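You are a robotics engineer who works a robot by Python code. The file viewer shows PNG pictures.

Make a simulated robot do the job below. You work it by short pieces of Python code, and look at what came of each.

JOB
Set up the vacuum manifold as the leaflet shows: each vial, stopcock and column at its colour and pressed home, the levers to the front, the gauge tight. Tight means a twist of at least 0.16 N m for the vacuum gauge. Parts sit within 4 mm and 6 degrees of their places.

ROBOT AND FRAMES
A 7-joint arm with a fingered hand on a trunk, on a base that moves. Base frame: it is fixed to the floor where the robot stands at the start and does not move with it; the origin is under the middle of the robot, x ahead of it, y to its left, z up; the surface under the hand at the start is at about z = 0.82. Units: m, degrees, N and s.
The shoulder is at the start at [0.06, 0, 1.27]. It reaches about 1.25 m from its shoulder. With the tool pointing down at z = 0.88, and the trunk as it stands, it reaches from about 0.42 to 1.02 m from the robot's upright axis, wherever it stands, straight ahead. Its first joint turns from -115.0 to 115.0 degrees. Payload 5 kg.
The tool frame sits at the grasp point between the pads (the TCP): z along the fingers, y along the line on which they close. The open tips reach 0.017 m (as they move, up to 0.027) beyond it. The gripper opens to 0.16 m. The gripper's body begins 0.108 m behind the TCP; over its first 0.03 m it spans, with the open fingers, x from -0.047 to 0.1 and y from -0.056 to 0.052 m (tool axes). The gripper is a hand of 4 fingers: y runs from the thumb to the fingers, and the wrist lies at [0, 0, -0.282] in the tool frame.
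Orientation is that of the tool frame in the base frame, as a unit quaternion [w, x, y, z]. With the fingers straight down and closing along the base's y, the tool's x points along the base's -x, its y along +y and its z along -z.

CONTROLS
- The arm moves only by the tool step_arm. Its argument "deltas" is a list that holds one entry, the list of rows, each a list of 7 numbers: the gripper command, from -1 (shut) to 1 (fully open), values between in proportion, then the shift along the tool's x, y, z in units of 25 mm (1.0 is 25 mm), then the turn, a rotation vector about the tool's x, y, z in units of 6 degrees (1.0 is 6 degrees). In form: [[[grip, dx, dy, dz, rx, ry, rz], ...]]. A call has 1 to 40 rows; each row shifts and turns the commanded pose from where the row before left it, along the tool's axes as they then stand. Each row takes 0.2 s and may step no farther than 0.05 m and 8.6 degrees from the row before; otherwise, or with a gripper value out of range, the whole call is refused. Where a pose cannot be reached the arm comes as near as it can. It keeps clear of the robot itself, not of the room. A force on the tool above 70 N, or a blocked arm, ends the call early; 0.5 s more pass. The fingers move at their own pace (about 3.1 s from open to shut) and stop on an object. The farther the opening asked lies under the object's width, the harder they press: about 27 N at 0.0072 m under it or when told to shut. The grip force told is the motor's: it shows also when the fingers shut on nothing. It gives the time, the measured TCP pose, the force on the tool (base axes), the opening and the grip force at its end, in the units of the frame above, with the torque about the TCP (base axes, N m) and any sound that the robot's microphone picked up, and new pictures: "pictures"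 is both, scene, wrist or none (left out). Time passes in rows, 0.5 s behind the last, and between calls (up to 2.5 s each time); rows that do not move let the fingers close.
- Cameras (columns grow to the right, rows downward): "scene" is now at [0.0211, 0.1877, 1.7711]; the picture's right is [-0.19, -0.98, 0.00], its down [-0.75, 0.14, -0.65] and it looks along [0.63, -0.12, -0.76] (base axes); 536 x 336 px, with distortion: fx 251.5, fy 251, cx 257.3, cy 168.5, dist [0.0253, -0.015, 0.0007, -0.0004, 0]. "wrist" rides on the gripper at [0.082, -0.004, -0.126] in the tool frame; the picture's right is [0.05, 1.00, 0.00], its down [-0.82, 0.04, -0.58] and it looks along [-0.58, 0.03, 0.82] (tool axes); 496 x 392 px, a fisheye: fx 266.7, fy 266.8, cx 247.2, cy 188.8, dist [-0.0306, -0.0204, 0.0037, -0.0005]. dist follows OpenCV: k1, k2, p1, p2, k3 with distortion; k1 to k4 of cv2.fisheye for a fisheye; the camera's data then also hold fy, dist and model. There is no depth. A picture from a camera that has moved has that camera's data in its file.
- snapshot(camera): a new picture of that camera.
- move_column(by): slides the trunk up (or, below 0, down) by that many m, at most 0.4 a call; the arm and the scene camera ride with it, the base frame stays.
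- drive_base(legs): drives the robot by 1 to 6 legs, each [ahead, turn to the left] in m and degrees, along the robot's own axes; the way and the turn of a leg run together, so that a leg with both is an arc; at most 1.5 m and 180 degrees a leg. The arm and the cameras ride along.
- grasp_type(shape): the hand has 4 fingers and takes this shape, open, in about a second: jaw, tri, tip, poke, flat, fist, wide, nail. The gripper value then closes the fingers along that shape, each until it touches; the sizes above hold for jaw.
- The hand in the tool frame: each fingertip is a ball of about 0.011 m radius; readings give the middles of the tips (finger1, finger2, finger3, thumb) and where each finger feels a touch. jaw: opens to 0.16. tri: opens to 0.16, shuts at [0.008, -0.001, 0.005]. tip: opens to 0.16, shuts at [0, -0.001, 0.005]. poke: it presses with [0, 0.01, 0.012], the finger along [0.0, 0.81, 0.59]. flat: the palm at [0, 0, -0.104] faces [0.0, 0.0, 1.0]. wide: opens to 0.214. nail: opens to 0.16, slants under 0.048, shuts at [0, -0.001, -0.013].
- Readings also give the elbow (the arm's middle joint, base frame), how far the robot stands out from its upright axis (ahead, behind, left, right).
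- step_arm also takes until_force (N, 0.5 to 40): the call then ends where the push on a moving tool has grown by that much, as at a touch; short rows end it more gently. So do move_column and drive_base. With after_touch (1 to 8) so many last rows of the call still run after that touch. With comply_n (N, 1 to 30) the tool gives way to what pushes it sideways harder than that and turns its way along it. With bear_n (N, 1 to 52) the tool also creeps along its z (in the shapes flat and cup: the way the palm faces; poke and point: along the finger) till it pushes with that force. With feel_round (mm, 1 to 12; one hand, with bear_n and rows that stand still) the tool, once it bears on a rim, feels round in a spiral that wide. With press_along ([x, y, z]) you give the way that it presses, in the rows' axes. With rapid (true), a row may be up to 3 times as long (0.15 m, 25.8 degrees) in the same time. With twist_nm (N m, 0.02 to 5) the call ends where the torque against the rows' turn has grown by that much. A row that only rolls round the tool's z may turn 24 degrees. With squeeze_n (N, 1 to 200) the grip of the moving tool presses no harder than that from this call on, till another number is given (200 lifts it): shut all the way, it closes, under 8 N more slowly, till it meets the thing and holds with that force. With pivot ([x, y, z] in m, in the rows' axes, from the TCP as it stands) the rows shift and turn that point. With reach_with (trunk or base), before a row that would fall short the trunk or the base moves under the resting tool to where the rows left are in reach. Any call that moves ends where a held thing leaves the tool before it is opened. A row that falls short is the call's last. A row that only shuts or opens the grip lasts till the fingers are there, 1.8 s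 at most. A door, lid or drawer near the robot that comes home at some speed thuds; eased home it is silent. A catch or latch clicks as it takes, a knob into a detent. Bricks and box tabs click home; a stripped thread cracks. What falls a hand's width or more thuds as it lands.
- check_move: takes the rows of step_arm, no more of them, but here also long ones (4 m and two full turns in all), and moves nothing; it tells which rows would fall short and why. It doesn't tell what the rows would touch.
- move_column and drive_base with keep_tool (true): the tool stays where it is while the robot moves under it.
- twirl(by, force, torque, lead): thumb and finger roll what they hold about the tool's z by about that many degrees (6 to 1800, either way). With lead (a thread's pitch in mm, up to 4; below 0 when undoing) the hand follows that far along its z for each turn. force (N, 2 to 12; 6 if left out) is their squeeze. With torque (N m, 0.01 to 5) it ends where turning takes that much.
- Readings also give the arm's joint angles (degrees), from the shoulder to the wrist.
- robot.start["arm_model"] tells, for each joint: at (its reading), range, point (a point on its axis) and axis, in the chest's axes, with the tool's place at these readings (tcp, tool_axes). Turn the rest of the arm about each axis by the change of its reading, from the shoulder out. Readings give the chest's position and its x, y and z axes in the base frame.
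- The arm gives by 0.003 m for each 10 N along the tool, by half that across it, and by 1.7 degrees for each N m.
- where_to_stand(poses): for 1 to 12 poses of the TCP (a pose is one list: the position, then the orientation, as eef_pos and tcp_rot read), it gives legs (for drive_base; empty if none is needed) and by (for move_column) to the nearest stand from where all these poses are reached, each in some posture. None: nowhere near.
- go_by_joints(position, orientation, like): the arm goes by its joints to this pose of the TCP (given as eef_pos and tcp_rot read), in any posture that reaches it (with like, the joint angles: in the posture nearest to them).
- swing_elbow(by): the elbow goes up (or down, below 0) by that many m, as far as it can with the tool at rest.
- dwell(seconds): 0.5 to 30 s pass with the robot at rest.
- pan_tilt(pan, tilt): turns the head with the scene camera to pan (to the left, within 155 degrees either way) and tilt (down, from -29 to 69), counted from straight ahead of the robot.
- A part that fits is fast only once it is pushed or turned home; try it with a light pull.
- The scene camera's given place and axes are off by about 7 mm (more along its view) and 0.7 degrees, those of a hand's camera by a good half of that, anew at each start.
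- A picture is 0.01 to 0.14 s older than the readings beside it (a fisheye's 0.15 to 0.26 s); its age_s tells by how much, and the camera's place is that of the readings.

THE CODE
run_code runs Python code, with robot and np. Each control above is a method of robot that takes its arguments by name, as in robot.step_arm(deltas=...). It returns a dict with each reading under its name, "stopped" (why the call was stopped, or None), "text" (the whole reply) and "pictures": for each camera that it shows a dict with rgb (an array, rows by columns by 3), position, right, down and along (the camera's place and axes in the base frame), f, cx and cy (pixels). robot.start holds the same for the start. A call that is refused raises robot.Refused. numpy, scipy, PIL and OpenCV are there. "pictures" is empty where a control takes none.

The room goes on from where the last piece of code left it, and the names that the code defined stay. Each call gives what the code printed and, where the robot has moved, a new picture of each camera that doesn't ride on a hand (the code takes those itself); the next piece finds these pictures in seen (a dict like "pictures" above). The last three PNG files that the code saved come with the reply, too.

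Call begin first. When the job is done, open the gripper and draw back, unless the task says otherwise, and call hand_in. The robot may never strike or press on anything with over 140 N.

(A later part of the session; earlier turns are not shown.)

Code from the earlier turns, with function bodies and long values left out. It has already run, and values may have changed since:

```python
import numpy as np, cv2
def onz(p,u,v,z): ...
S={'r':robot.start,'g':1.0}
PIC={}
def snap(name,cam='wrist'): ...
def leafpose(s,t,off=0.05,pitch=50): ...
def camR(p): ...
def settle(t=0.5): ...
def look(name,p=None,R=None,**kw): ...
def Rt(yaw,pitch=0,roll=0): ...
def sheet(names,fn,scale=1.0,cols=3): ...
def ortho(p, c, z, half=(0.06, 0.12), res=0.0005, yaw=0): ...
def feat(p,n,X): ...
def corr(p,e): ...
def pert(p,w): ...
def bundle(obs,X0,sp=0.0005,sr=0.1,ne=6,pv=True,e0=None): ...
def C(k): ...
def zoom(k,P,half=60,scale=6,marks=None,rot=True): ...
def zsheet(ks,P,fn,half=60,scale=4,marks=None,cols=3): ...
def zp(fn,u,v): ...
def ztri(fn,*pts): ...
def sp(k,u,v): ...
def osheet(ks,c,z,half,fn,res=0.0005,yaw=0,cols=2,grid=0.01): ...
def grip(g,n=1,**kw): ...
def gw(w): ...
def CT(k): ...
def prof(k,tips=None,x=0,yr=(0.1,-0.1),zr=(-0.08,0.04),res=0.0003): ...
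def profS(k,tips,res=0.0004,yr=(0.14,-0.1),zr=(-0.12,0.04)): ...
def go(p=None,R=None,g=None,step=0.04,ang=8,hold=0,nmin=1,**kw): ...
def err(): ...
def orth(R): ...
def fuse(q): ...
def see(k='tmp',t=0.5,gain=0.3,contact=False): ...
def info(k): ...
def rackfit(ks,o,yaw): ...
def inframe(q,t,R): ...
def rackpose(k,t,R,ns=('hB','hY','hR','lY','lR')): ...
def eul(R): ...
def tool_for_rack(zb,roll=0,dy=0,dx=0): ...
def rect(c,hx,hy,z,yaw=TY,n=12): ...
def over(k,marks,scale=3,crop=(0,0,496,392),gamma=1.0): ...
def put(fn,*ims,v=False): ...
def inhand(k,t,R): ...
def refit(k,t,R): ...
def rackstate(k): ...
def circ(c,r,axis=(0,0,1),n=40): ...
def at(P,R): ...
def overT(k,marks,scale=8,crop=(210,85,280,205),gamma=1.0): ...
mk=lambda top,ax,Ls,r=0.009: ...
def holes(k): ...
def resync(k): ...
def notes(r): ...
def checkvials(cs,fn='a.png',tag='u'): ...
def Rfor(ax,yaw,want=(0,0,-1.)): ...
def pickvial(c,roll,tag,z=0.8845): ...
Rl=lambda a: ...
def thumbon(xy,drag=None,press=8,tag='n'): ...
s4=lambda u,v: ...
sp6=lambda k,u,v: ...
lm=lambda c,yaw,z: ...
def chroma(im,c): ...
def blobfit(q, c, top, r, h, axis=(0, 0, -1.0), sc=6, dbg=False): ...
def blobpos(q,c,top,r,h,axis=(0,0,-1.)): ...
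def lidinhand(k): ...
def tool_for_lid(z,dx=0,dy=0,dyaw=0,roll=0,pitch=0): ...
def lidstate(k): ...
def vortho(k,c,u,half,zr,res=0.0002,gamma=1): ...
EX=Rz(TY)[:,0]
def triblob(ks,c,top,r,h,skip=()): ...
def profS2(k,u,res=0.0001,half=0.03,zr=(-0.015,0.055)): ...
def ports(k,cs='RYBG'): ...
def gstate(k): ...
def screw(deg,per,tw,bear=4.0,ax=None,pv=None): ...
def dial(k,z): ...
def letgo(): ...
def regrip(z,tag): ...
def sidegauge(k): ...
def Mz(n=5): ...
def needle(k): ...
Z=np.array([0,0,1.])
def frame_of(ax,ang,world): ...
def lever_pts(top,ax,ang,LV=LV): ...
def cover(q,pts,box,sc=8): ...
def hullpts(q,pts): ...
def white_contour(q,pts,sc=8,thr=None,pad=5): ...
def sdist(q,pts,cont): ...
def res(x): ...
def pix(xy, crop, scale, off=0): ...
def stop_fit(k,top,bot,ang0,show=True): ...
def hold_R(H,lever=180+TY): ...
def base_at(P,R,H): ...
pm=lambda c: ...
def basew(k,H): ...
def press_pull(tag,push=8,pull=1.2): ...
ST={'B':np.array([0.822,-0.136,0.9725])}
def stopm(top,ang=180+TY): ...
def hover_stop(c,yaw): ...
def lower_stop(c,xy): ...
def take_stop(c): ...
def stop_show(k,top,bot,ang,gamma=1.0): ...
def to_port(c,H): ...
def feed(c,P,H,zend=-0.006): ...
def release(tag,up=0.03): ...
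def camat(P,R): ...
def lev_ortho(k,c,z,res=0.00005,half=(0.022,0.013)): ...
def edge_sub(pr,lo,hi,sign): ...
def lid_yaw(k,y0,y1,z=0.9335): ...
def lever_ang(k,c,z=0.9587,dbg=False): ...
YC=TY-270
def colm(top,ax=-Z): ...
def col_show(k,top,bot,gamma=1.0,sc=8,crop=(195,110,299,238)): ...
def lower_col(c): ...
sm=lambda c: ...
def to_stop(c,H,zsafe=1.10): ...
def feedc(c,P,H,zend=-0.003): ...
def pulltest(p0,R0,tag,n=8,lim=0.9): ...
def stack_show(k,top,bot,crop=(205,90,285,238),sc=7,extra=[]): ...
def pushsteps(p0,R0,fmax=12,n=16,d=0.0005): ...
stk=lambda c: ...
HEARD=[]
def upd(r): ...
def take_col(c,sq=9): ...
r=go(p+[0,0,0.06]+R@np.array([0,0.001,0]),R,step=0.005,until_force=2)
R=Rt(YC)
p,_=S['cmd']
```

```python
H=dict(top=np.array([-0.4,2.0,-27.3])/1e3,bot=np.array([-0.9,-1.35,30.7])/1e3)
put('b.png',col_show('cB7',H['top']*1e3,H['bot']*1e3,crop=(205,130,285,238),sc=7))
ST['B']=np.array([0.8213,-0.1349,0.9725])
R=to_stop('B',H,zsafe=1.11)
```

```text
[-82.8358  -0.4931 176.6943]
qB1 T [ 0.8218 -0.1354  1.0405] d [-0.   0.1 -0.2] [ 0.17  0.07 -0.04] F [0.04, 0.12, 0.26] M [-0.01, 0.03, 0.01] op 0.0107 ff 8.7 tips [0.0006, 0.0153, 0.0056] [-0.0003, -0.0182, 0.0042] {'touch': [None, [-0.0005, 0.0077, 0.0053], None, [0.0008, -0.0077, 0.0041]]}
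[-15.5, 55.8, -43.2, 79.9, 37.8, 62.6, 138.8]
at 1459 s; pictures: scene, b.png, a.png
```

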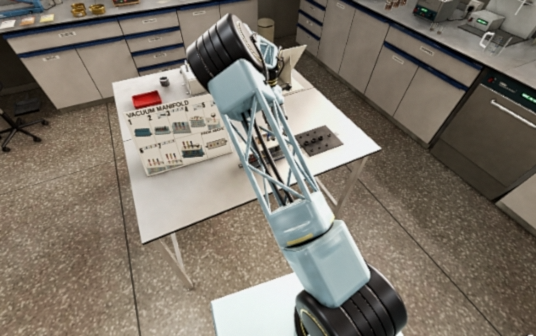

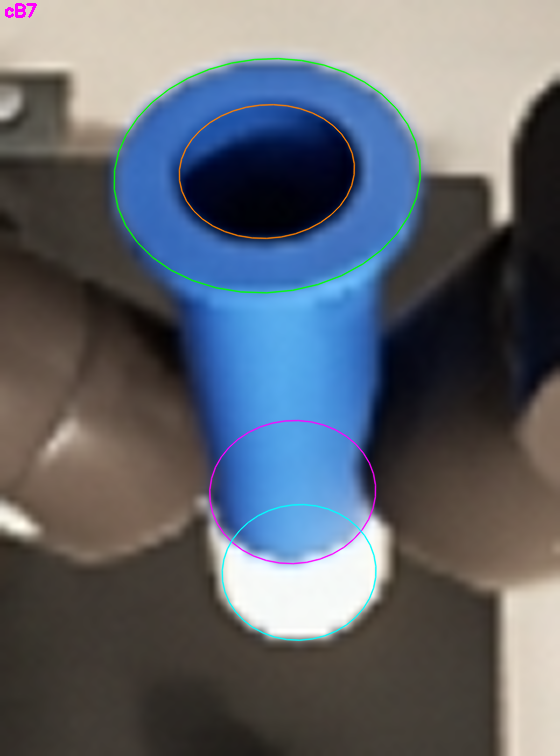

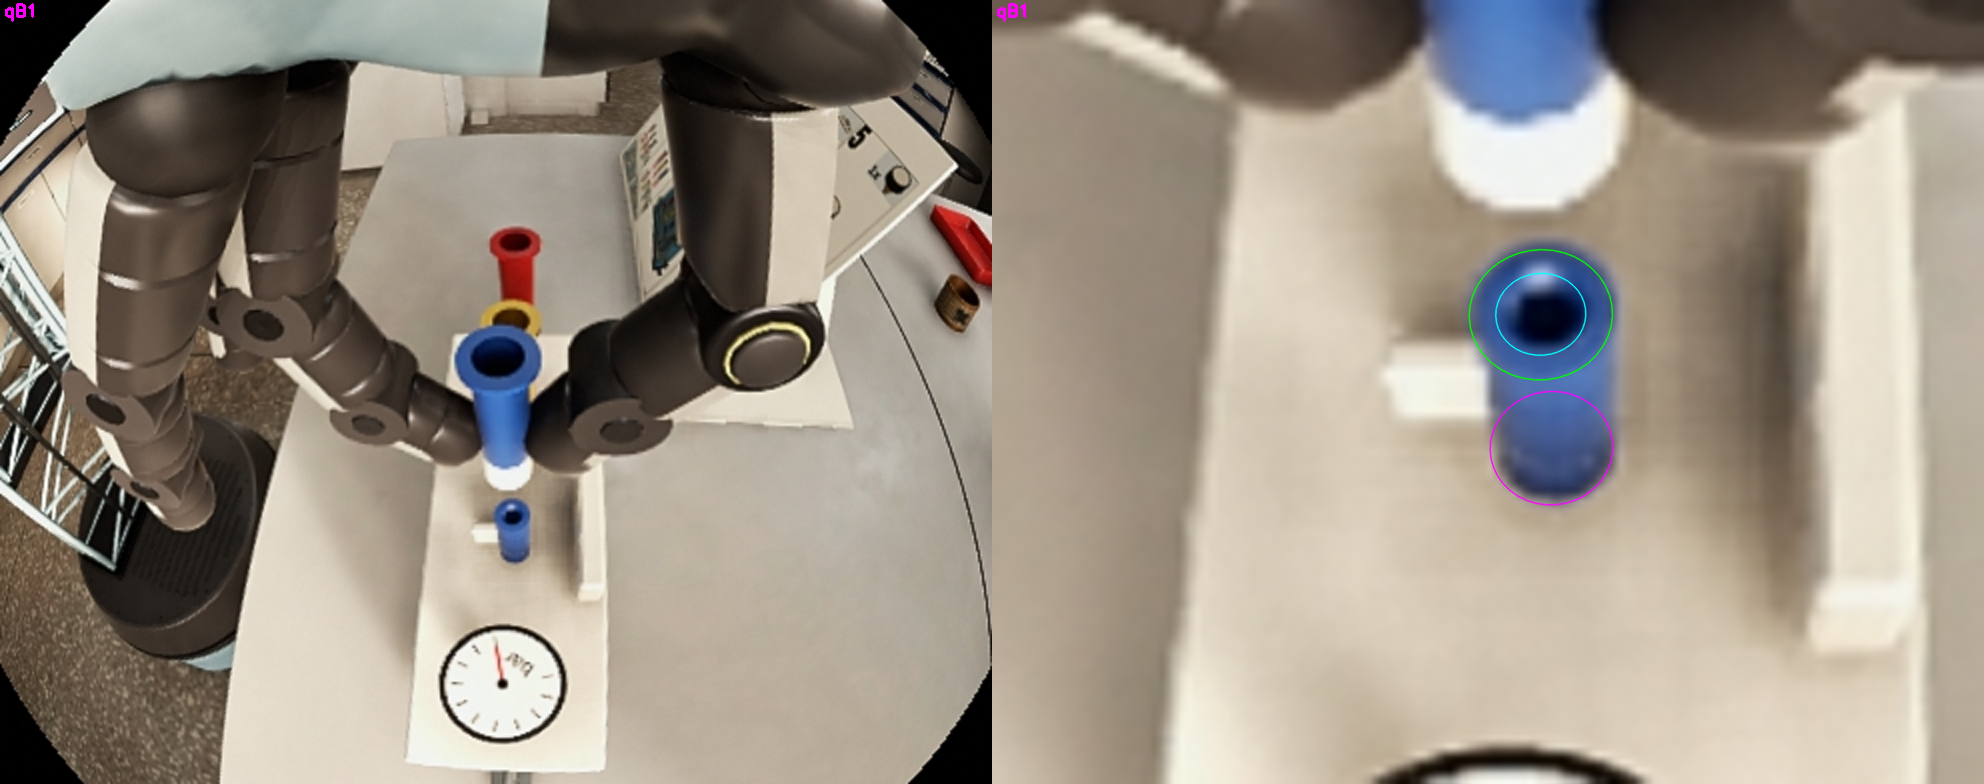

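```python
P=onz(C('qB1'),*pix((1544,308),(185,75,309,173),8,992),0.9725);print(P,ST['B'])
ST['B']=np.array(P)
go(base_at(ST['B']+[0,0,0.017],R,H),R,step=0.008,hold=1)
k='qB2';see(k);see(k);info(k);print('base',(basew(k,H)-ST['B'])*1000)
r=go(base_at(ST['B']+[0,0,0.0045],R,H),R,step=0.0007,until_force=1.5);notes(r)
k='qB3';see(k,contact=True);info(k);print('base',(basew(k,H)-ST['B'])*1000)
put('a.png',over('qB2',sm('B'),7,(205,90,285,238)),over('qB3',sm('B'),7,(205,90,285,238)),col_show('qB3',H['top']*1e3,H['bot']*1e3,crop=(205,90,285,238),sc=7))
```

```text
[ 0.8216 -0.1343  0.9725] [ 0.8213 -0.1349  0.9725]
qB2 T [ 0.822  -0.1355  1.0204] d [-0.1 -0.7  0.1] [-0.19  0.21 -0.01] F [-0.4, -0.33, -0.27] M [0.02, -0.01, 0.01] op 0.0107 ff 9.4 tips [0.0006, 0.0153, 0.0056] [-0.0003, -0.0182, 0.0042] {'touch': [None, [-0.0005, 0.0071, 0.0041], None, [-0.0001, -0.0082, 0.0046]]}
base [-0.2399 -0.8068 17.1213]
  | ['touch: [-, [-0.0004, 0.0074, 0.0051], -, [-0.0007, -0.008, 0.0048]]'] [0.8226, -0.1352, 1.0078] [0.5, -0.5, 0.1]
qB3 T [ 0.8223 -0.135   1.0079] d [ 0.2 -0.2  0.1] [-0.11 -0.   -0.04] F [-0.38, 0.06, 0.13] M [0.02, 0.0, -0.02] op 0.0107 ff 8.3 tips [0.0006, 0.0153, 0.0056] [-0.0003, -0.0182, 0.0042] {'touch': [None, [-0.0006, 0.0068, 0.0056], None, [0.0006, -0.0081, 0.0035]]}
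base [ 0.1978 -0.2504  4.6187]
at 1466 s; pictures: scene, a.png
```

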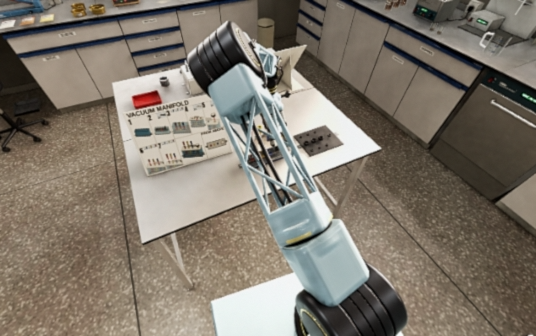

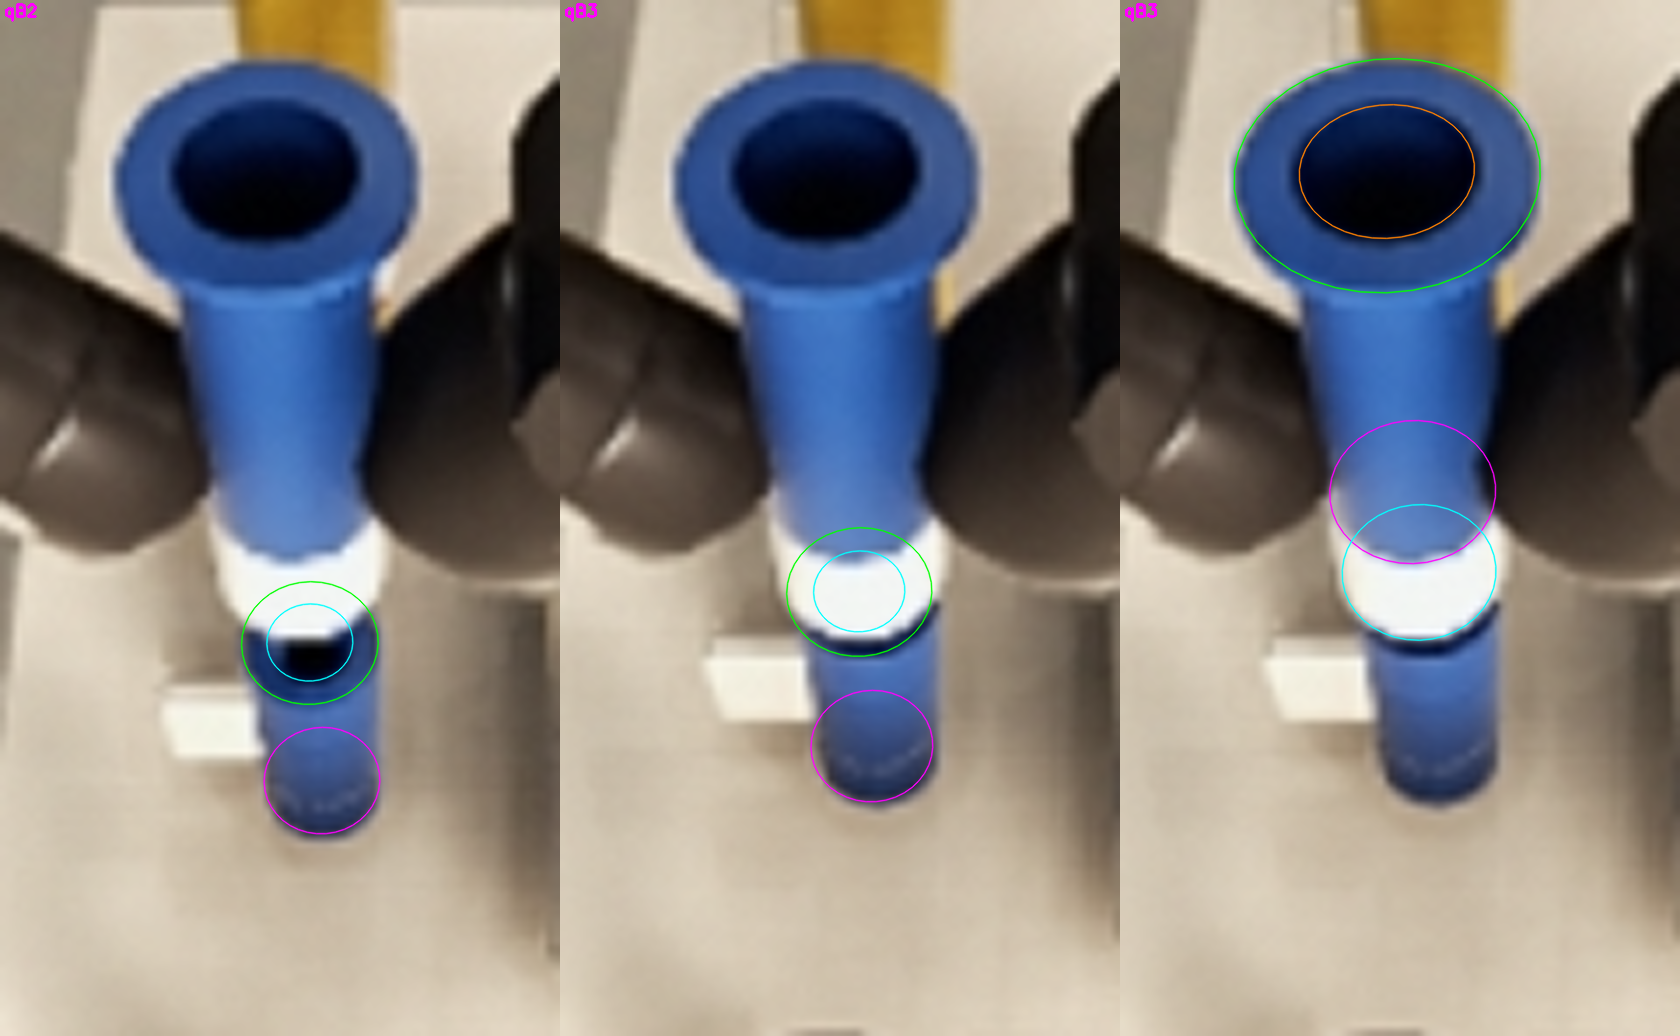

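```python
p,_=S['cmd']
r=go(p-[0,0,0.0008],R,hold=2);notes(r)
r=grip(gw(0.032),5);notes(r)
see('qB4');info('qB4')
p,R=S['cmd']
r=go(p+[0,0,0.06]+R@np.array([0,0.001,0]),R,step=0.005,until_force=2);notes(r)
see('qB5');see('qB5')
put('a.png',col_show('qB4',H['top']*1e3,H['bot']*1e3,crop=(205,90,285,238),sc=7),over('qB5',stk('B'),7,(205,50,285,198)))
```

```text
| ['touch: [-, [0.0001, 0.0076, 0.0053], -, [0.0, -0.0079, 0.0038]]'] [0.821, -0.135, 1.0067] [0.1, -0.68, -0.55]
  | [] [0.821, -0.135, 1.0067] [-0.1, -0.06, 0.05]
qB4 T [ 0.8217 -0.135   1.0069] d [-0.5 -0.3 -0.1] [-0.15 -0.02  0.05] F [-0.18, 0.13, 0.12] M [0.0, -0.04, 0.02] op 0.0316 ff 0.1 tips [-0.0002, 0.0259, 0.0057] [0.0001, -0.0285, 0.0042] {}
  | [] [0.8223, -0.1342, 1.0671] [0.2, -0.3, 0.4]
at 1473 s; pictures: scene, a.png
```

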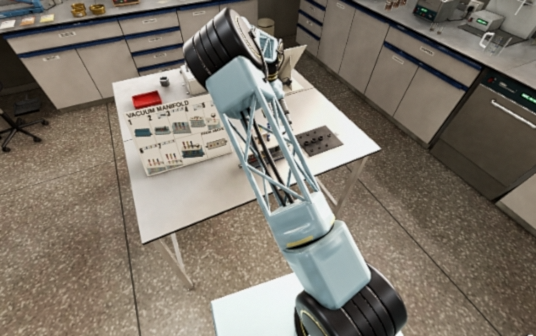

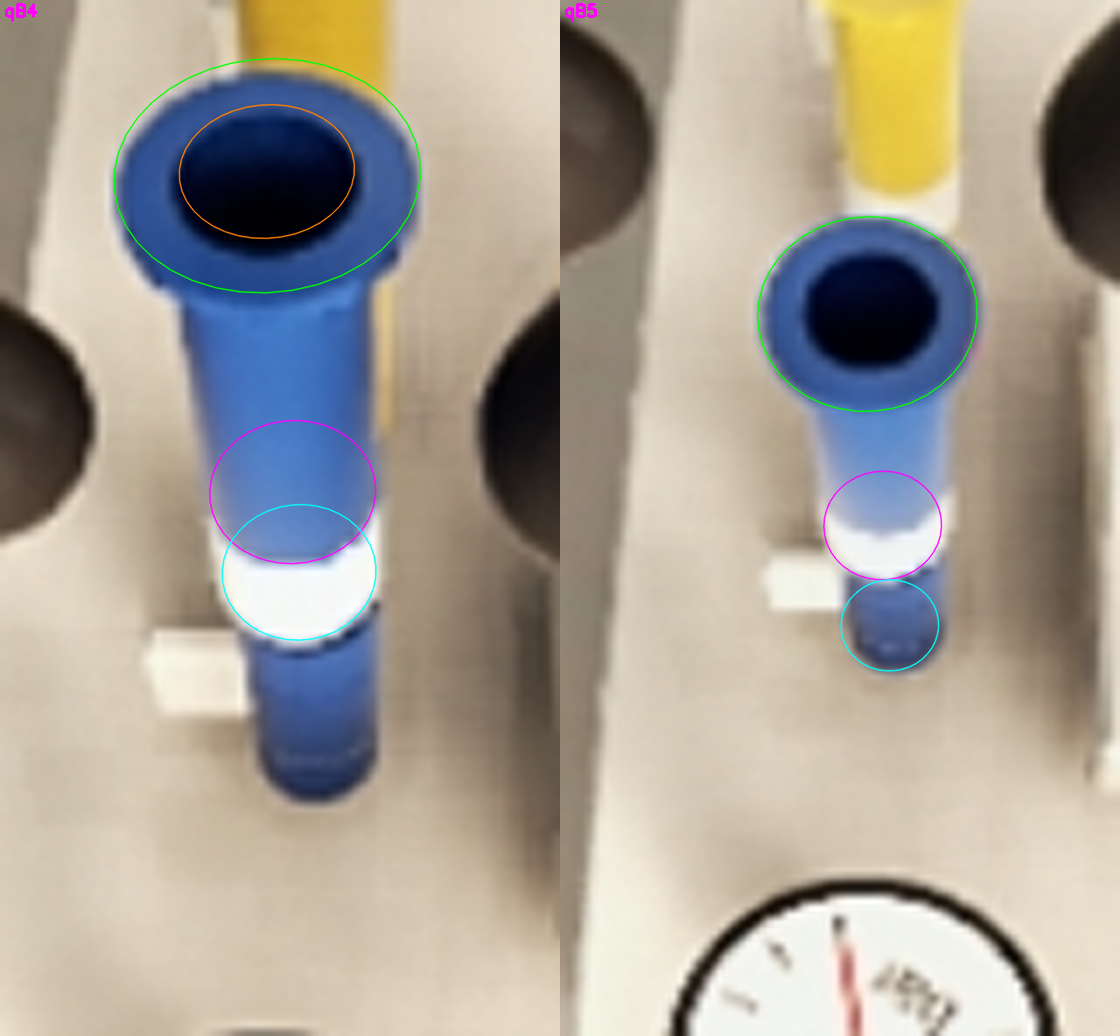

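```python
R=Rt(YC)
FT=np.array([0.0001,0.0263,0.006])
FB=np.array([0.8219,-0.1343,1.033])
go(FB+[0,0,0.030]-R@FT,R,step=0.01,hold=1);see('qB6')
r=go(FB+[0,0,0.0155]-R@FT,R,step=0.003,until_force=1.2);notes(r)
see('qB7');see('qB7');info('qB7')
t,Rm=PIC['qB7']['T'];ball=t+Rm@FT
put('a.png',over('qB7',[circ(FB,0.0105,Z),circ(FB,0.006,Z),ball,circ(ball,0.011,(C('qB7')['position']-ball)/np.linalg.norm(C('qB7')['position']-ball))],9,(235,100,345,205)))
```

```text
| [] [0.849, -0.1306, 1.0534] [-0.2, 0.5, 0.5]
qB7 T [ 0.8488 -0.1305  1.0544] d [ 0.8  0.4 -0.1] [-0.17 -0.14 -0.02] F [-0.03, 0.21, -0.25] M [-0.02, -0.01, -0.02] op 0.0316 ff 0.0 tips [-0.0002, 0.0259, 0.0057] [0.0001, -0.0285, 0.0042] {}
at 1477 s; pictures: scene, a.png
```

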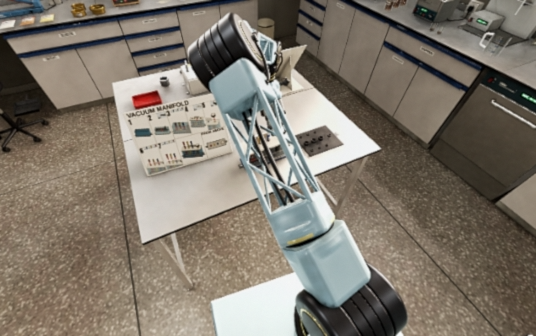

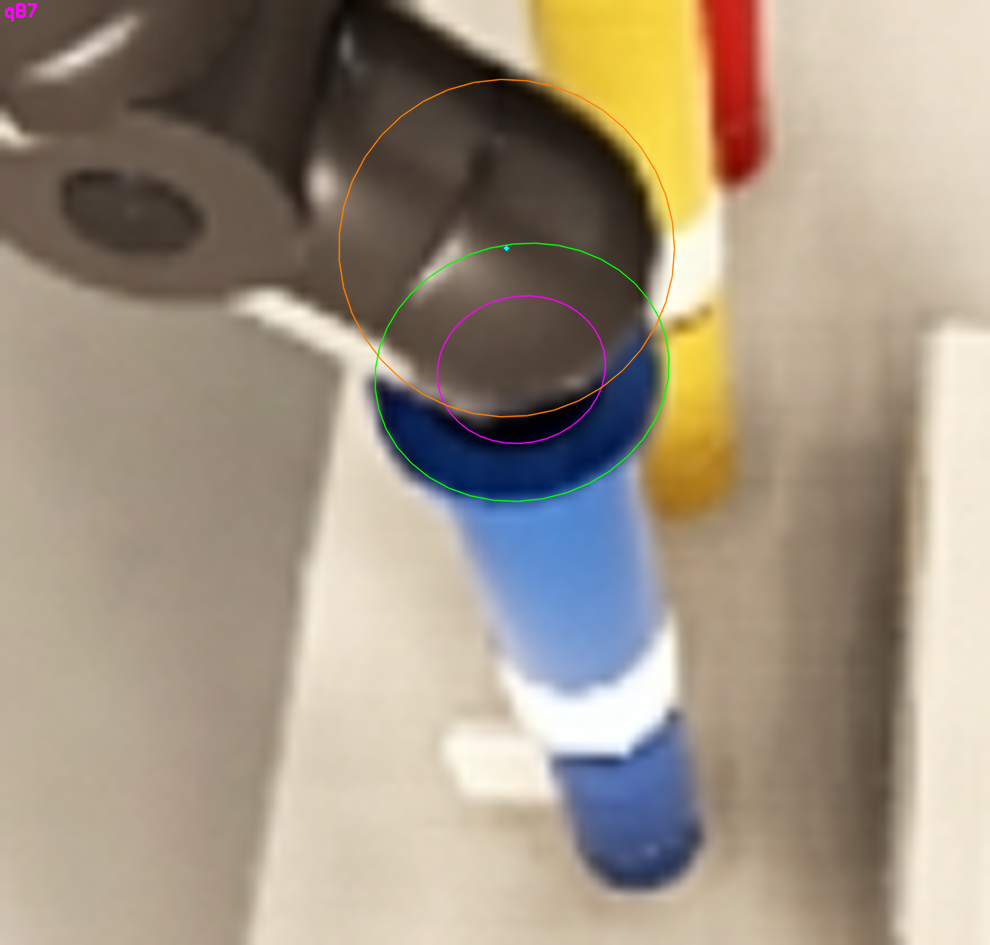

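```python
p0,R0=S['cmd'];p0=p0-EX*0.0004
pushsteps(p0,R0,fmax=6,n=22)
see('qB8',contact=True);info('qB8')
put('a.png',over('qB7',[],7,(235,100,345,205)),over('qB8',[],7,(235,100,345,205)))
```

```text
0.5 [0.8474, -0.1314, 1.0533] [-0.56, -0.07, 0.26] []
1.0 [0.8476, -0.1312, 1.0528] [-0.3, 0.13, -0.14] []
1.5 [0.8483, -0.1303, 1.0523] [0.3, -0.07, 0.11] []
2.0 [0.8482, -0.1303, 1.0524] [-0.05, 0.09, 0.07] []
2.5 [0.8483, -0.1303, 1.0524] [0.22, 0.25, 0.09] []
   !!! 1482.3 ['heard: snap, pop']
3.0 [0.8478, -0.132, 1.0513] [0.03, -0.1, 1.03] ['heard: snap, pop']
qB8 T [ 0.8476 -0.1313  1.0513] d [-0.5 -0.6 -0.1] [-0.1  -0.03  0.02] F [-0.03, -0.14, 1.22] M [0.01, 0.05, 0.0] op 0.0326 ff 0.0 tips [-0.0002, 0.0259, 0.0057] [0.0001, -0.0285, 0.0042] {'touch': [None, [-0.0006, 0.0252, 0.0176], None, None]}
at 1483 s; pictures: scene, a.png
```

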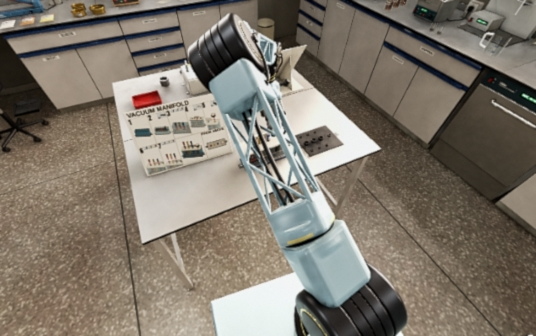

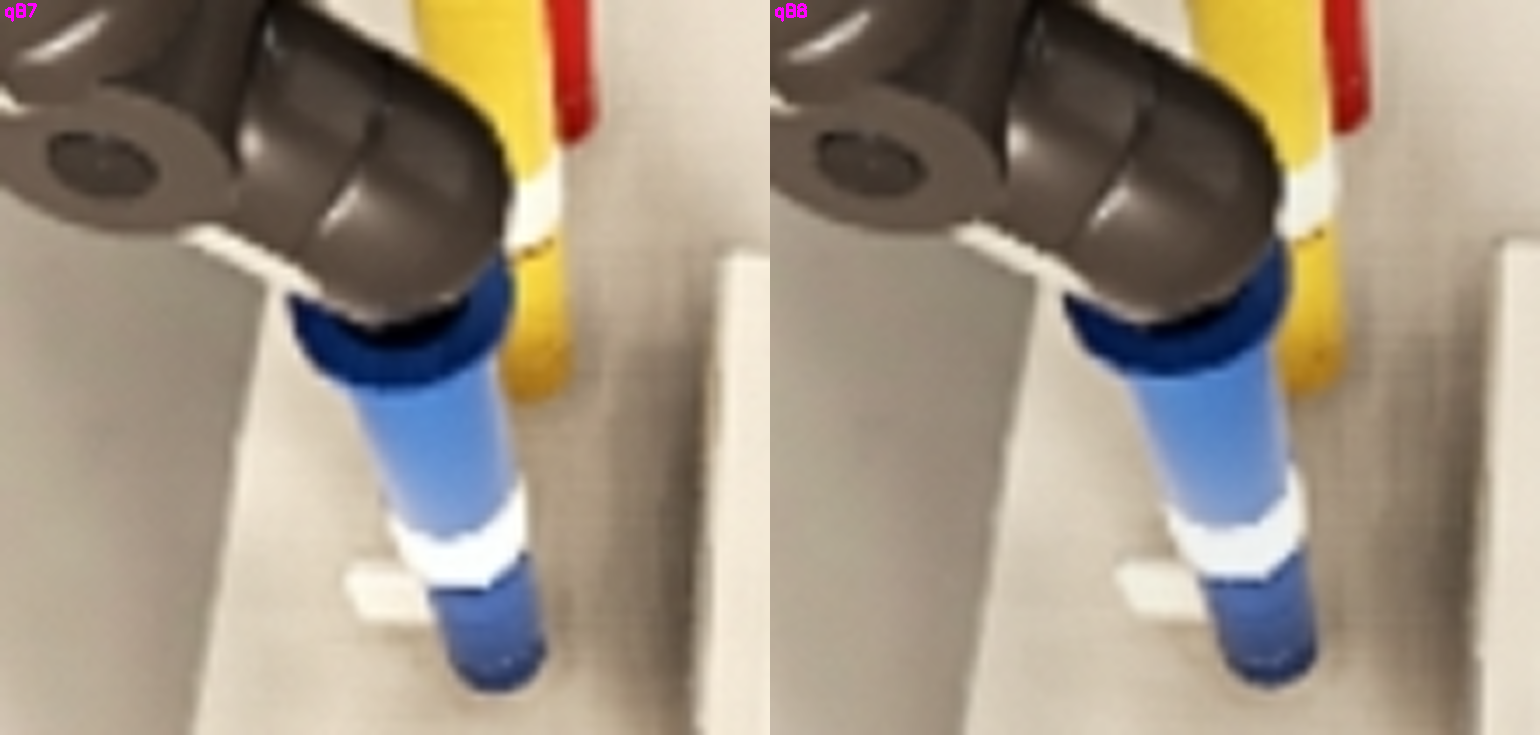

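```python
p,R=S['cmd']
go(p+[0,0,0.015],R,step=0.005)
Hy=dict(top=np.array([-0.5,3.2,-28.6])/1e3,bot=np.array([-0.5,-0.8,29.4])/1e3)
ax=Hy['bot']-Hy['top'];ax/=np.linalg.norm(ax);R=Rfor(ax,YC)
PBs=np.array([0.8217,-0.1343])
def tcp_for(xy,z,ty=-0.0008):  # stack axis through tool point (0,ty,0.005)
    o=R@np.array([0,ty,0.005]);return np.array([xy[0]-o[0],xy[1]-o[1],z])
go(tcp_for(PBs,1.065),R,step=0.01,hold=1)
r=go(tcp_for(PBs,1.0035),R,step=0.005,until_force=1.5);notes(r)
assert not r['stopped']
grip(gw(0.024),2);see('qB9');see('qB9')
r=go(tcp_for(PBs,0.980),R,step=0.003,until_force=1.5);notes(r)
see('qB10');see('qB10');info('qB10')
put('a.png',over('qY9',[],7,(205,100,285,248)),over('qB10',[],7,(205,100,285,248)))
```

```text
| [] [0.8209, -0.1346, 1.0033] [-0.2, -0.2, -0.9]
  | [] [0.8219, -0.1349, 0.9796] [0.2, 0.1, 0.7]
qB10 T [ 0.8209 -0.1346  0.98  ] d [-0.4 -0.2 -0. ] [ 0.12 -0.07  0.02] F [-0.13, 0.39, 0.34] M [0.0, -0.01, -0.01] op 0.0239 ff 0.1 tips [0.0, 0.0222, 0.0062] [-0.0001, -0.0246, 0.0037] {}
at 1493 s; pictures: scene, a.png
```

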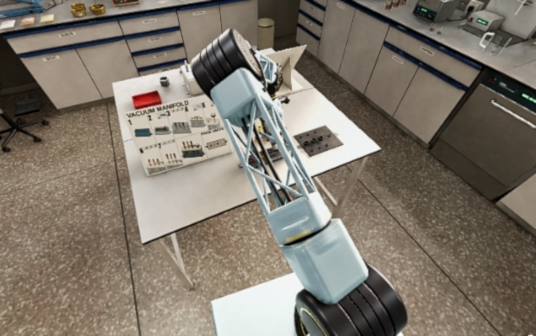

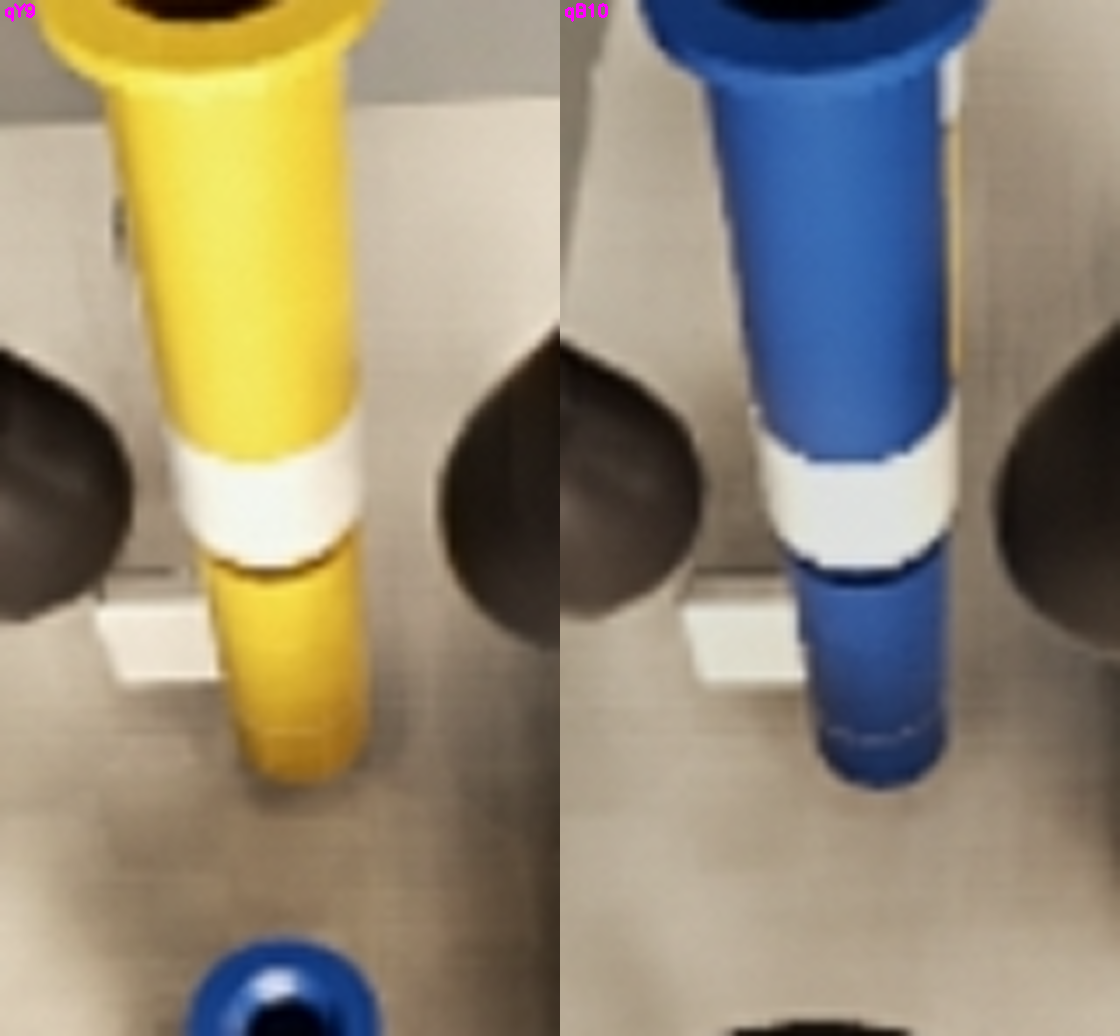

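```python
p,R=S['cmd']
n0=len(HEARD)
r=go([p[0]+0.0006,p[1],0.9775],R,step=0.001,until_force=1.5);notes(r)
see('qB11');info('qB11')
r=grip(-1,1,squeeze_n=6);notes(r)
r=grip(-1,4,squeeze_n=6);notes(r)
see('qB12',contact=True);info('qB12')
if len(HEARD)==n0:
    p0,R0=S['cmd'];pushsteps(p0,R0,fmax=7,n=12)
see('qB13',contact=True);info('qB13')
put('a.png',*[over(k,[],7,(205,100,285,248)) for k in ['qB11','qB12','qB13']])
```

```text
| [] [0.8221, -0.1352, 0.9769] [-0.6, 0.0, 0.2]
qB11 T [ 0.8218 -0.1349  0.9776] d [ 0.4 -0.7  0.1] [ 0.02  0.06 -0.03] F [0.07, 0.05, 0.01] M [0.02, -0.02, 0.01] op 0.0239 ff 0.1 tips [0.0, 0.0222, 0.0062] [-0.0001, -0.0246, 0.0037] {}
  | ['touch: [-, [0.0018, 0.0146, 0.0158], -, [0.0016, -0.0068, 0.006]]'] [0.8217, -0.1353, 0.977] [-0.2, 0.15, 0.25]
  | ['touch: [-, [0.0013, 0.014, 0.0157], -, [0.0011, -0.0067, 0.006]]'] [0.8218, -0.1353, 0.977] [-0.85, 0.28, -0.36]
qB12 T [ 0.8218 -0.1352  0.9775] d [ 0.2 -0.5 -0. ] [ 0.01  0.09 -0.02] F [-0.75, 0.21, -0.01] M [0.0, 0.02, 0.01] op 0.0086 ff 6.1 tips [-0.0006, 0.0171, 0.0068] [-0.0003, -0.0161, 0.0037] {'touch': [None, [0.0009, 0.0138, 0.0155], None, [0.0004, -0.0056, 0.0062]]}
0.5 [0.8217, -0.1353, 0.977] [-0.85, -0.25, -0.07] []
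1.0 [0.8216, -0.1353, 0.9765] [-1.2, -0.29, 0.95] []
1.5 [0.8216, -0.1353, 0.9765] [-1.18, -0.46, 1.76] []
2.0 [0.8212, -0.1347, 0.9761] [-1.18, -0.15, 2.84] []
2.5 [0.8212, -0.1347, 0.9761] [-1.17, -0.01, 2.6] []
3.0 [0.8211, -0.1342, 0.9756] [-1.06, -0.17, 4.56] []
3.5 [0.8207, -0.1332, 0.9757] [-1.1, -0.55, 5.08] []
4.0 [0.8207, -0.1332, 0.9756] [-1.2, -0.37, 5.38] []
4.5 [0.8204, -0.1336, 0.9754] [-1.23, -0.5, 7.27] []
qB13 T [ 0.8199 -0.1339  0.9753] d [-1.8  0.8  2.2] [ 0.08  0.04 -0.03] F [-1.09, -0.1, 7.27] M [-0.04, 0.09, 0.04] op 0.0088 ff 5.3 tips [0.0007, 0.0177, 0.0068] [-0.0003, -0.0161, 0.0037] {'touch': [None, [0.001, 0.0135, 0.0153], None, [0.0002, -0.0054, 0.0052]]}
at 1506 s; pictures: scene, a.png
```

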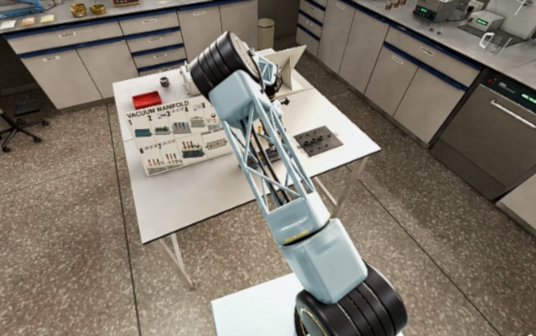

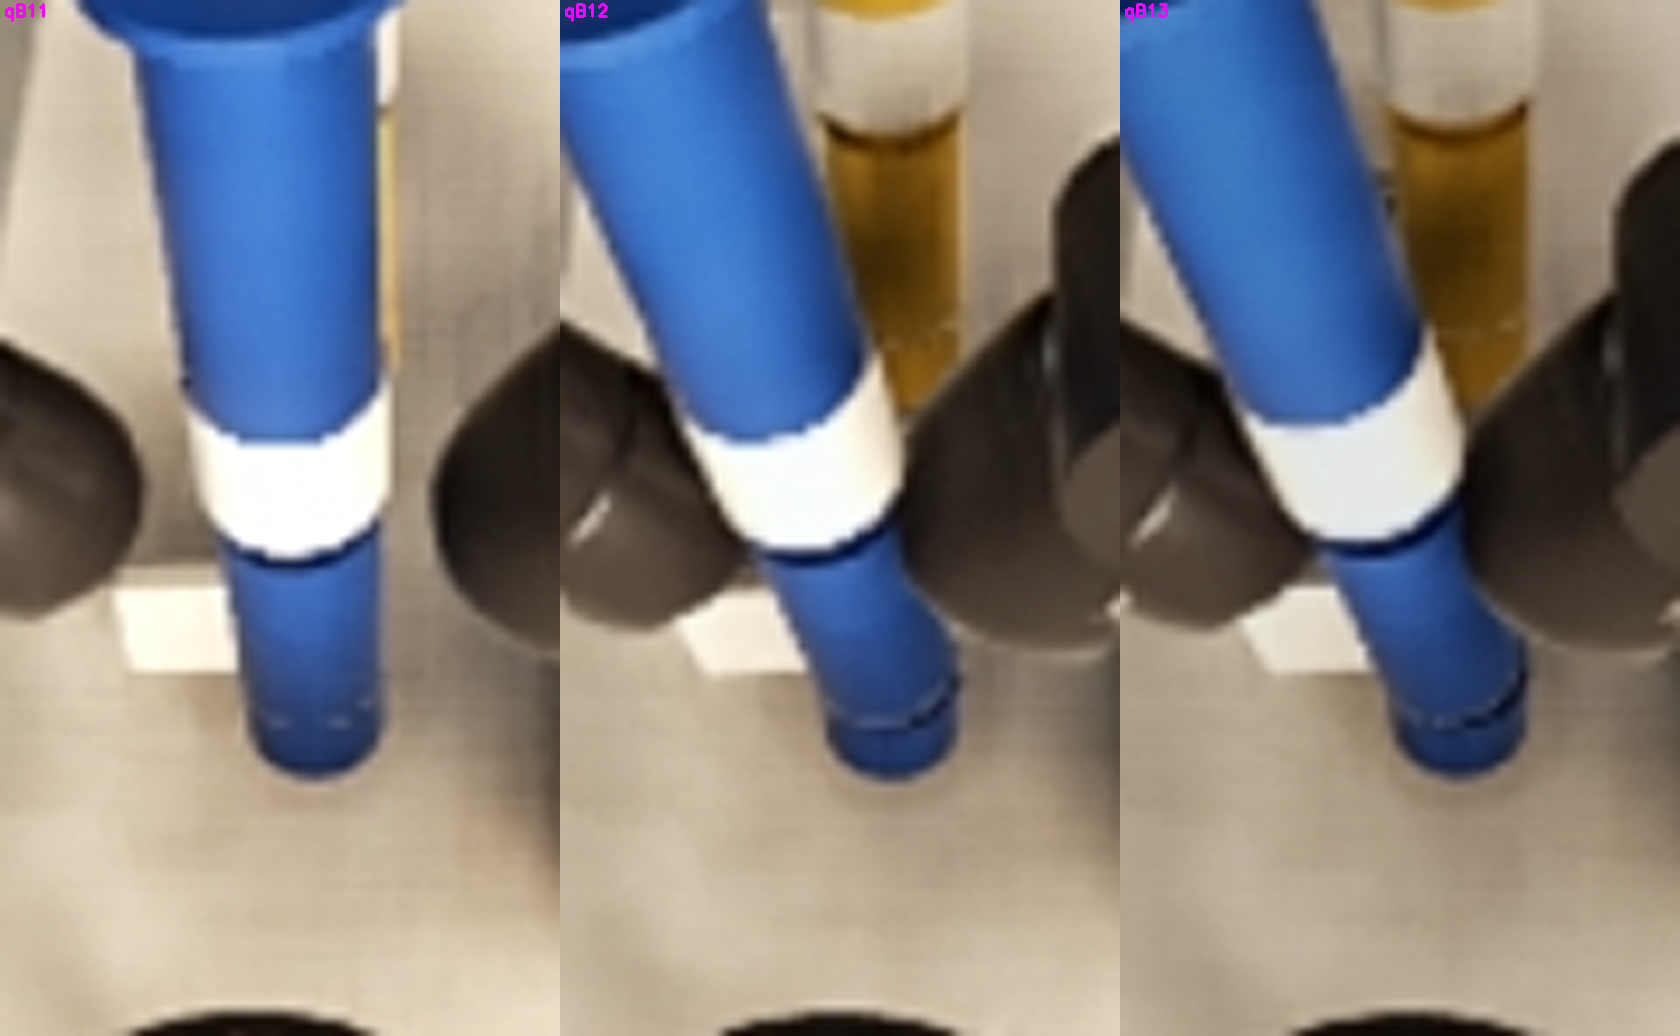

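```python
r=go(p0,R0,step=0.001,hold=2);notes(r)
r=grip(gw(0.022),4);notes(r)
see('qB14',contact=True);info('qB14')
r=go(p0+[0,0,0.004],R0,step=0.001,hold=2);notes(r)
see('qB15');info('qB15')
put('a.png',*[over(k,[],7,(205,100,305,268)) for k in ['qB14','qB15']])
```

```text
| ['touch: [-, [0.0008, 0.0142, 0.0159], -, [0.0008, -0.0056, 0.0055]]'] [0.8198, -0.1327, 0.9782] [-0.2, 0.11, 0.03]
  | [] [0.8198, -0.1329, 0.9783] [0.11, 0.23, 0.0]
qB14 T [ 0.8206 -0.1336  0.9774] d [-1.1  1.1 -0.1] [ 0.08 -0.07 -0.08] F [0.28, 0.23, -0.02] M [0.03, -0.02, 0.0] op 0.021 ff 0.1 tips [-0.0002, 0.0215, 0.0055] [0.0, -0.0246, 0.0044] {}
  | [] [0.8199, -0.1345, 0.9809] [-0.34, 0.25, -0.01]
qB15 T [ 0.821  -0.1345  0.9812] d [-1.1  0.3 -0.5] [ 0.09  0.01 -0.02] F [-0.09, 0.15, -0.25] M [0.01, 0.01, 0.02] op 0.021 ff 0.0 tips [0.0002, 0.0218, 0.007] [0.0, -0.0246, 0.0044] {}
at 1512 s; pictures: scene, a.png
```

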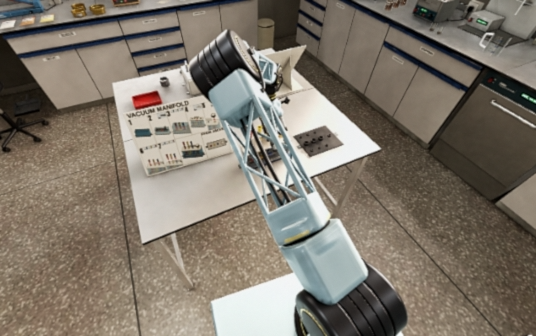

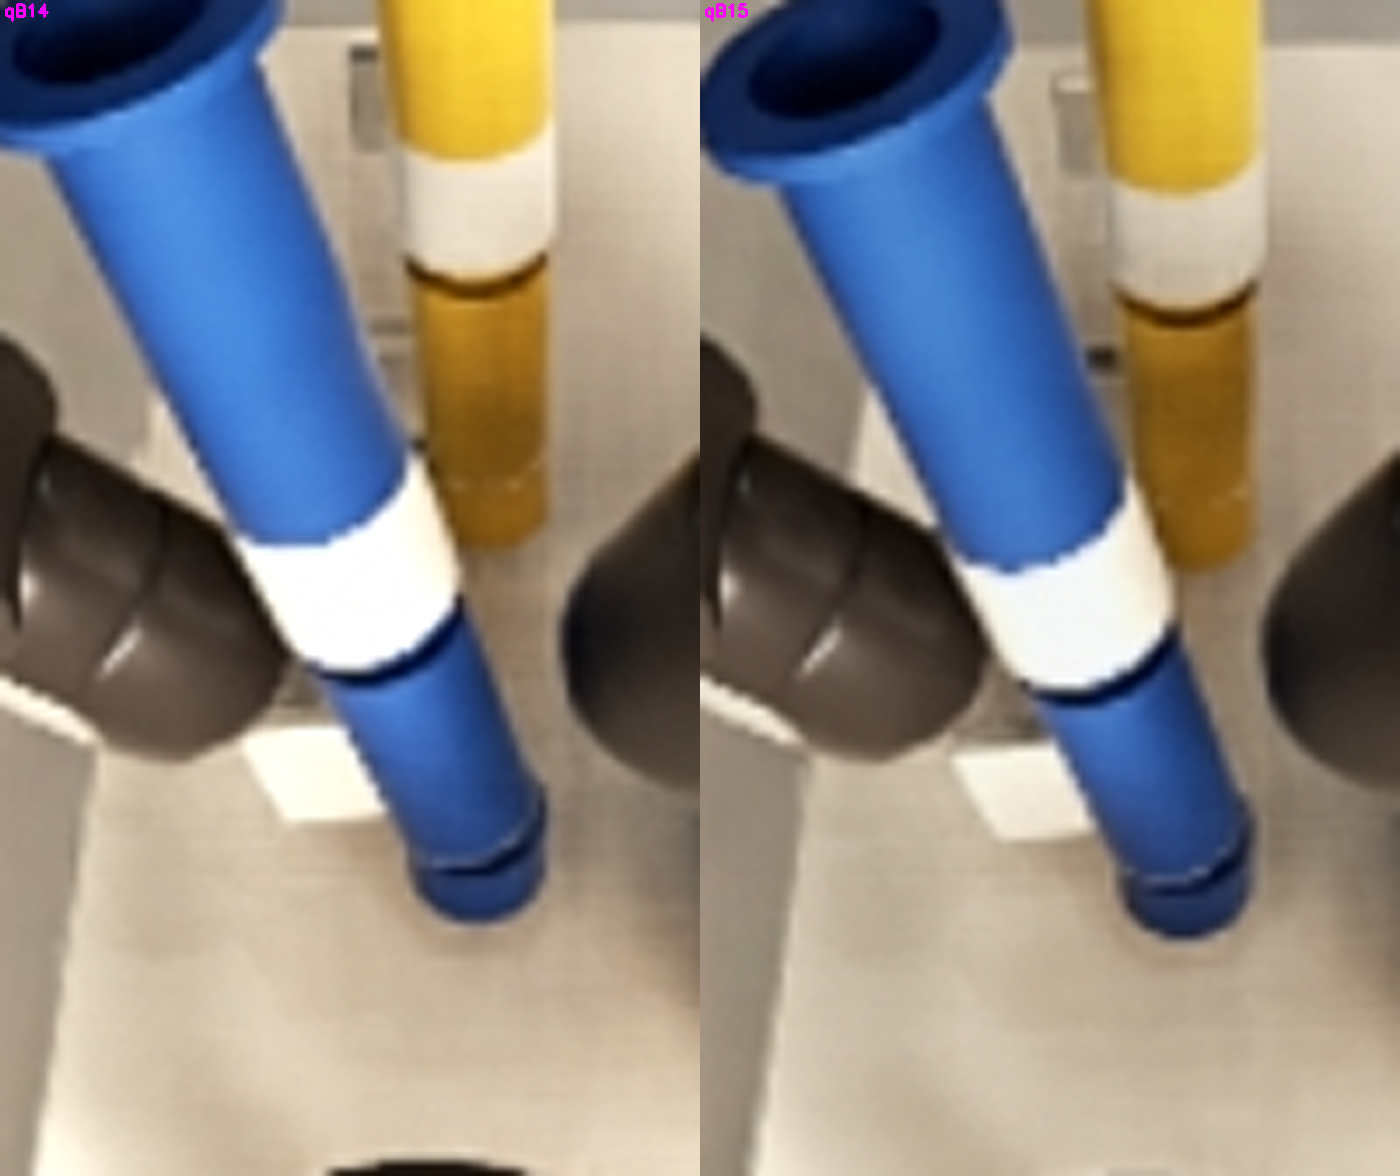

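```python
r=grip(-1,1,squeeze_n=3);notes(r)
r=grip(-1,5,squeeze_n=3);notes(r)
see('qB16',contact=True);info('qB16')
put('a.png',*[over(k,[],7,(205,100,305,268)) for k in ['qB10','qB16']])
```

```text
| ['touch: [-, [-0.0004, 0.007, 0.0049], -, [-0.0005, -0.0068, 0.005]]'] [0.82, -0.1346, 0.9807] [0.02, 0.13, -0.21]
  | ['touch: [-, [-0.0005, 0.0071, 0.0045], -, [0.0004, -0.0076, 0.0055]]'] [0.82, -0.1346, 0.9808] [-0.16, -0.2, -0.22]
qB16 T [ 0.8206 -0.1344  0.9809] d [-0.7  0.2 -0.5] [ 0.06  0.   -0.02] F [0.03, -0.11, -0.07] M [-0.02, 0.0, -0.01] op 0.0125 ff 3.0 tips [-0.0004, 0.0165, 0.0061] [-0.0003, -0.0186, 0.0039] {'touch': [None, [0.0001, 0.0071, 0.0047], None, [0.0003, -0.0074, 0.0052]]}
at 1515 s; pictures: scene, a.png
```

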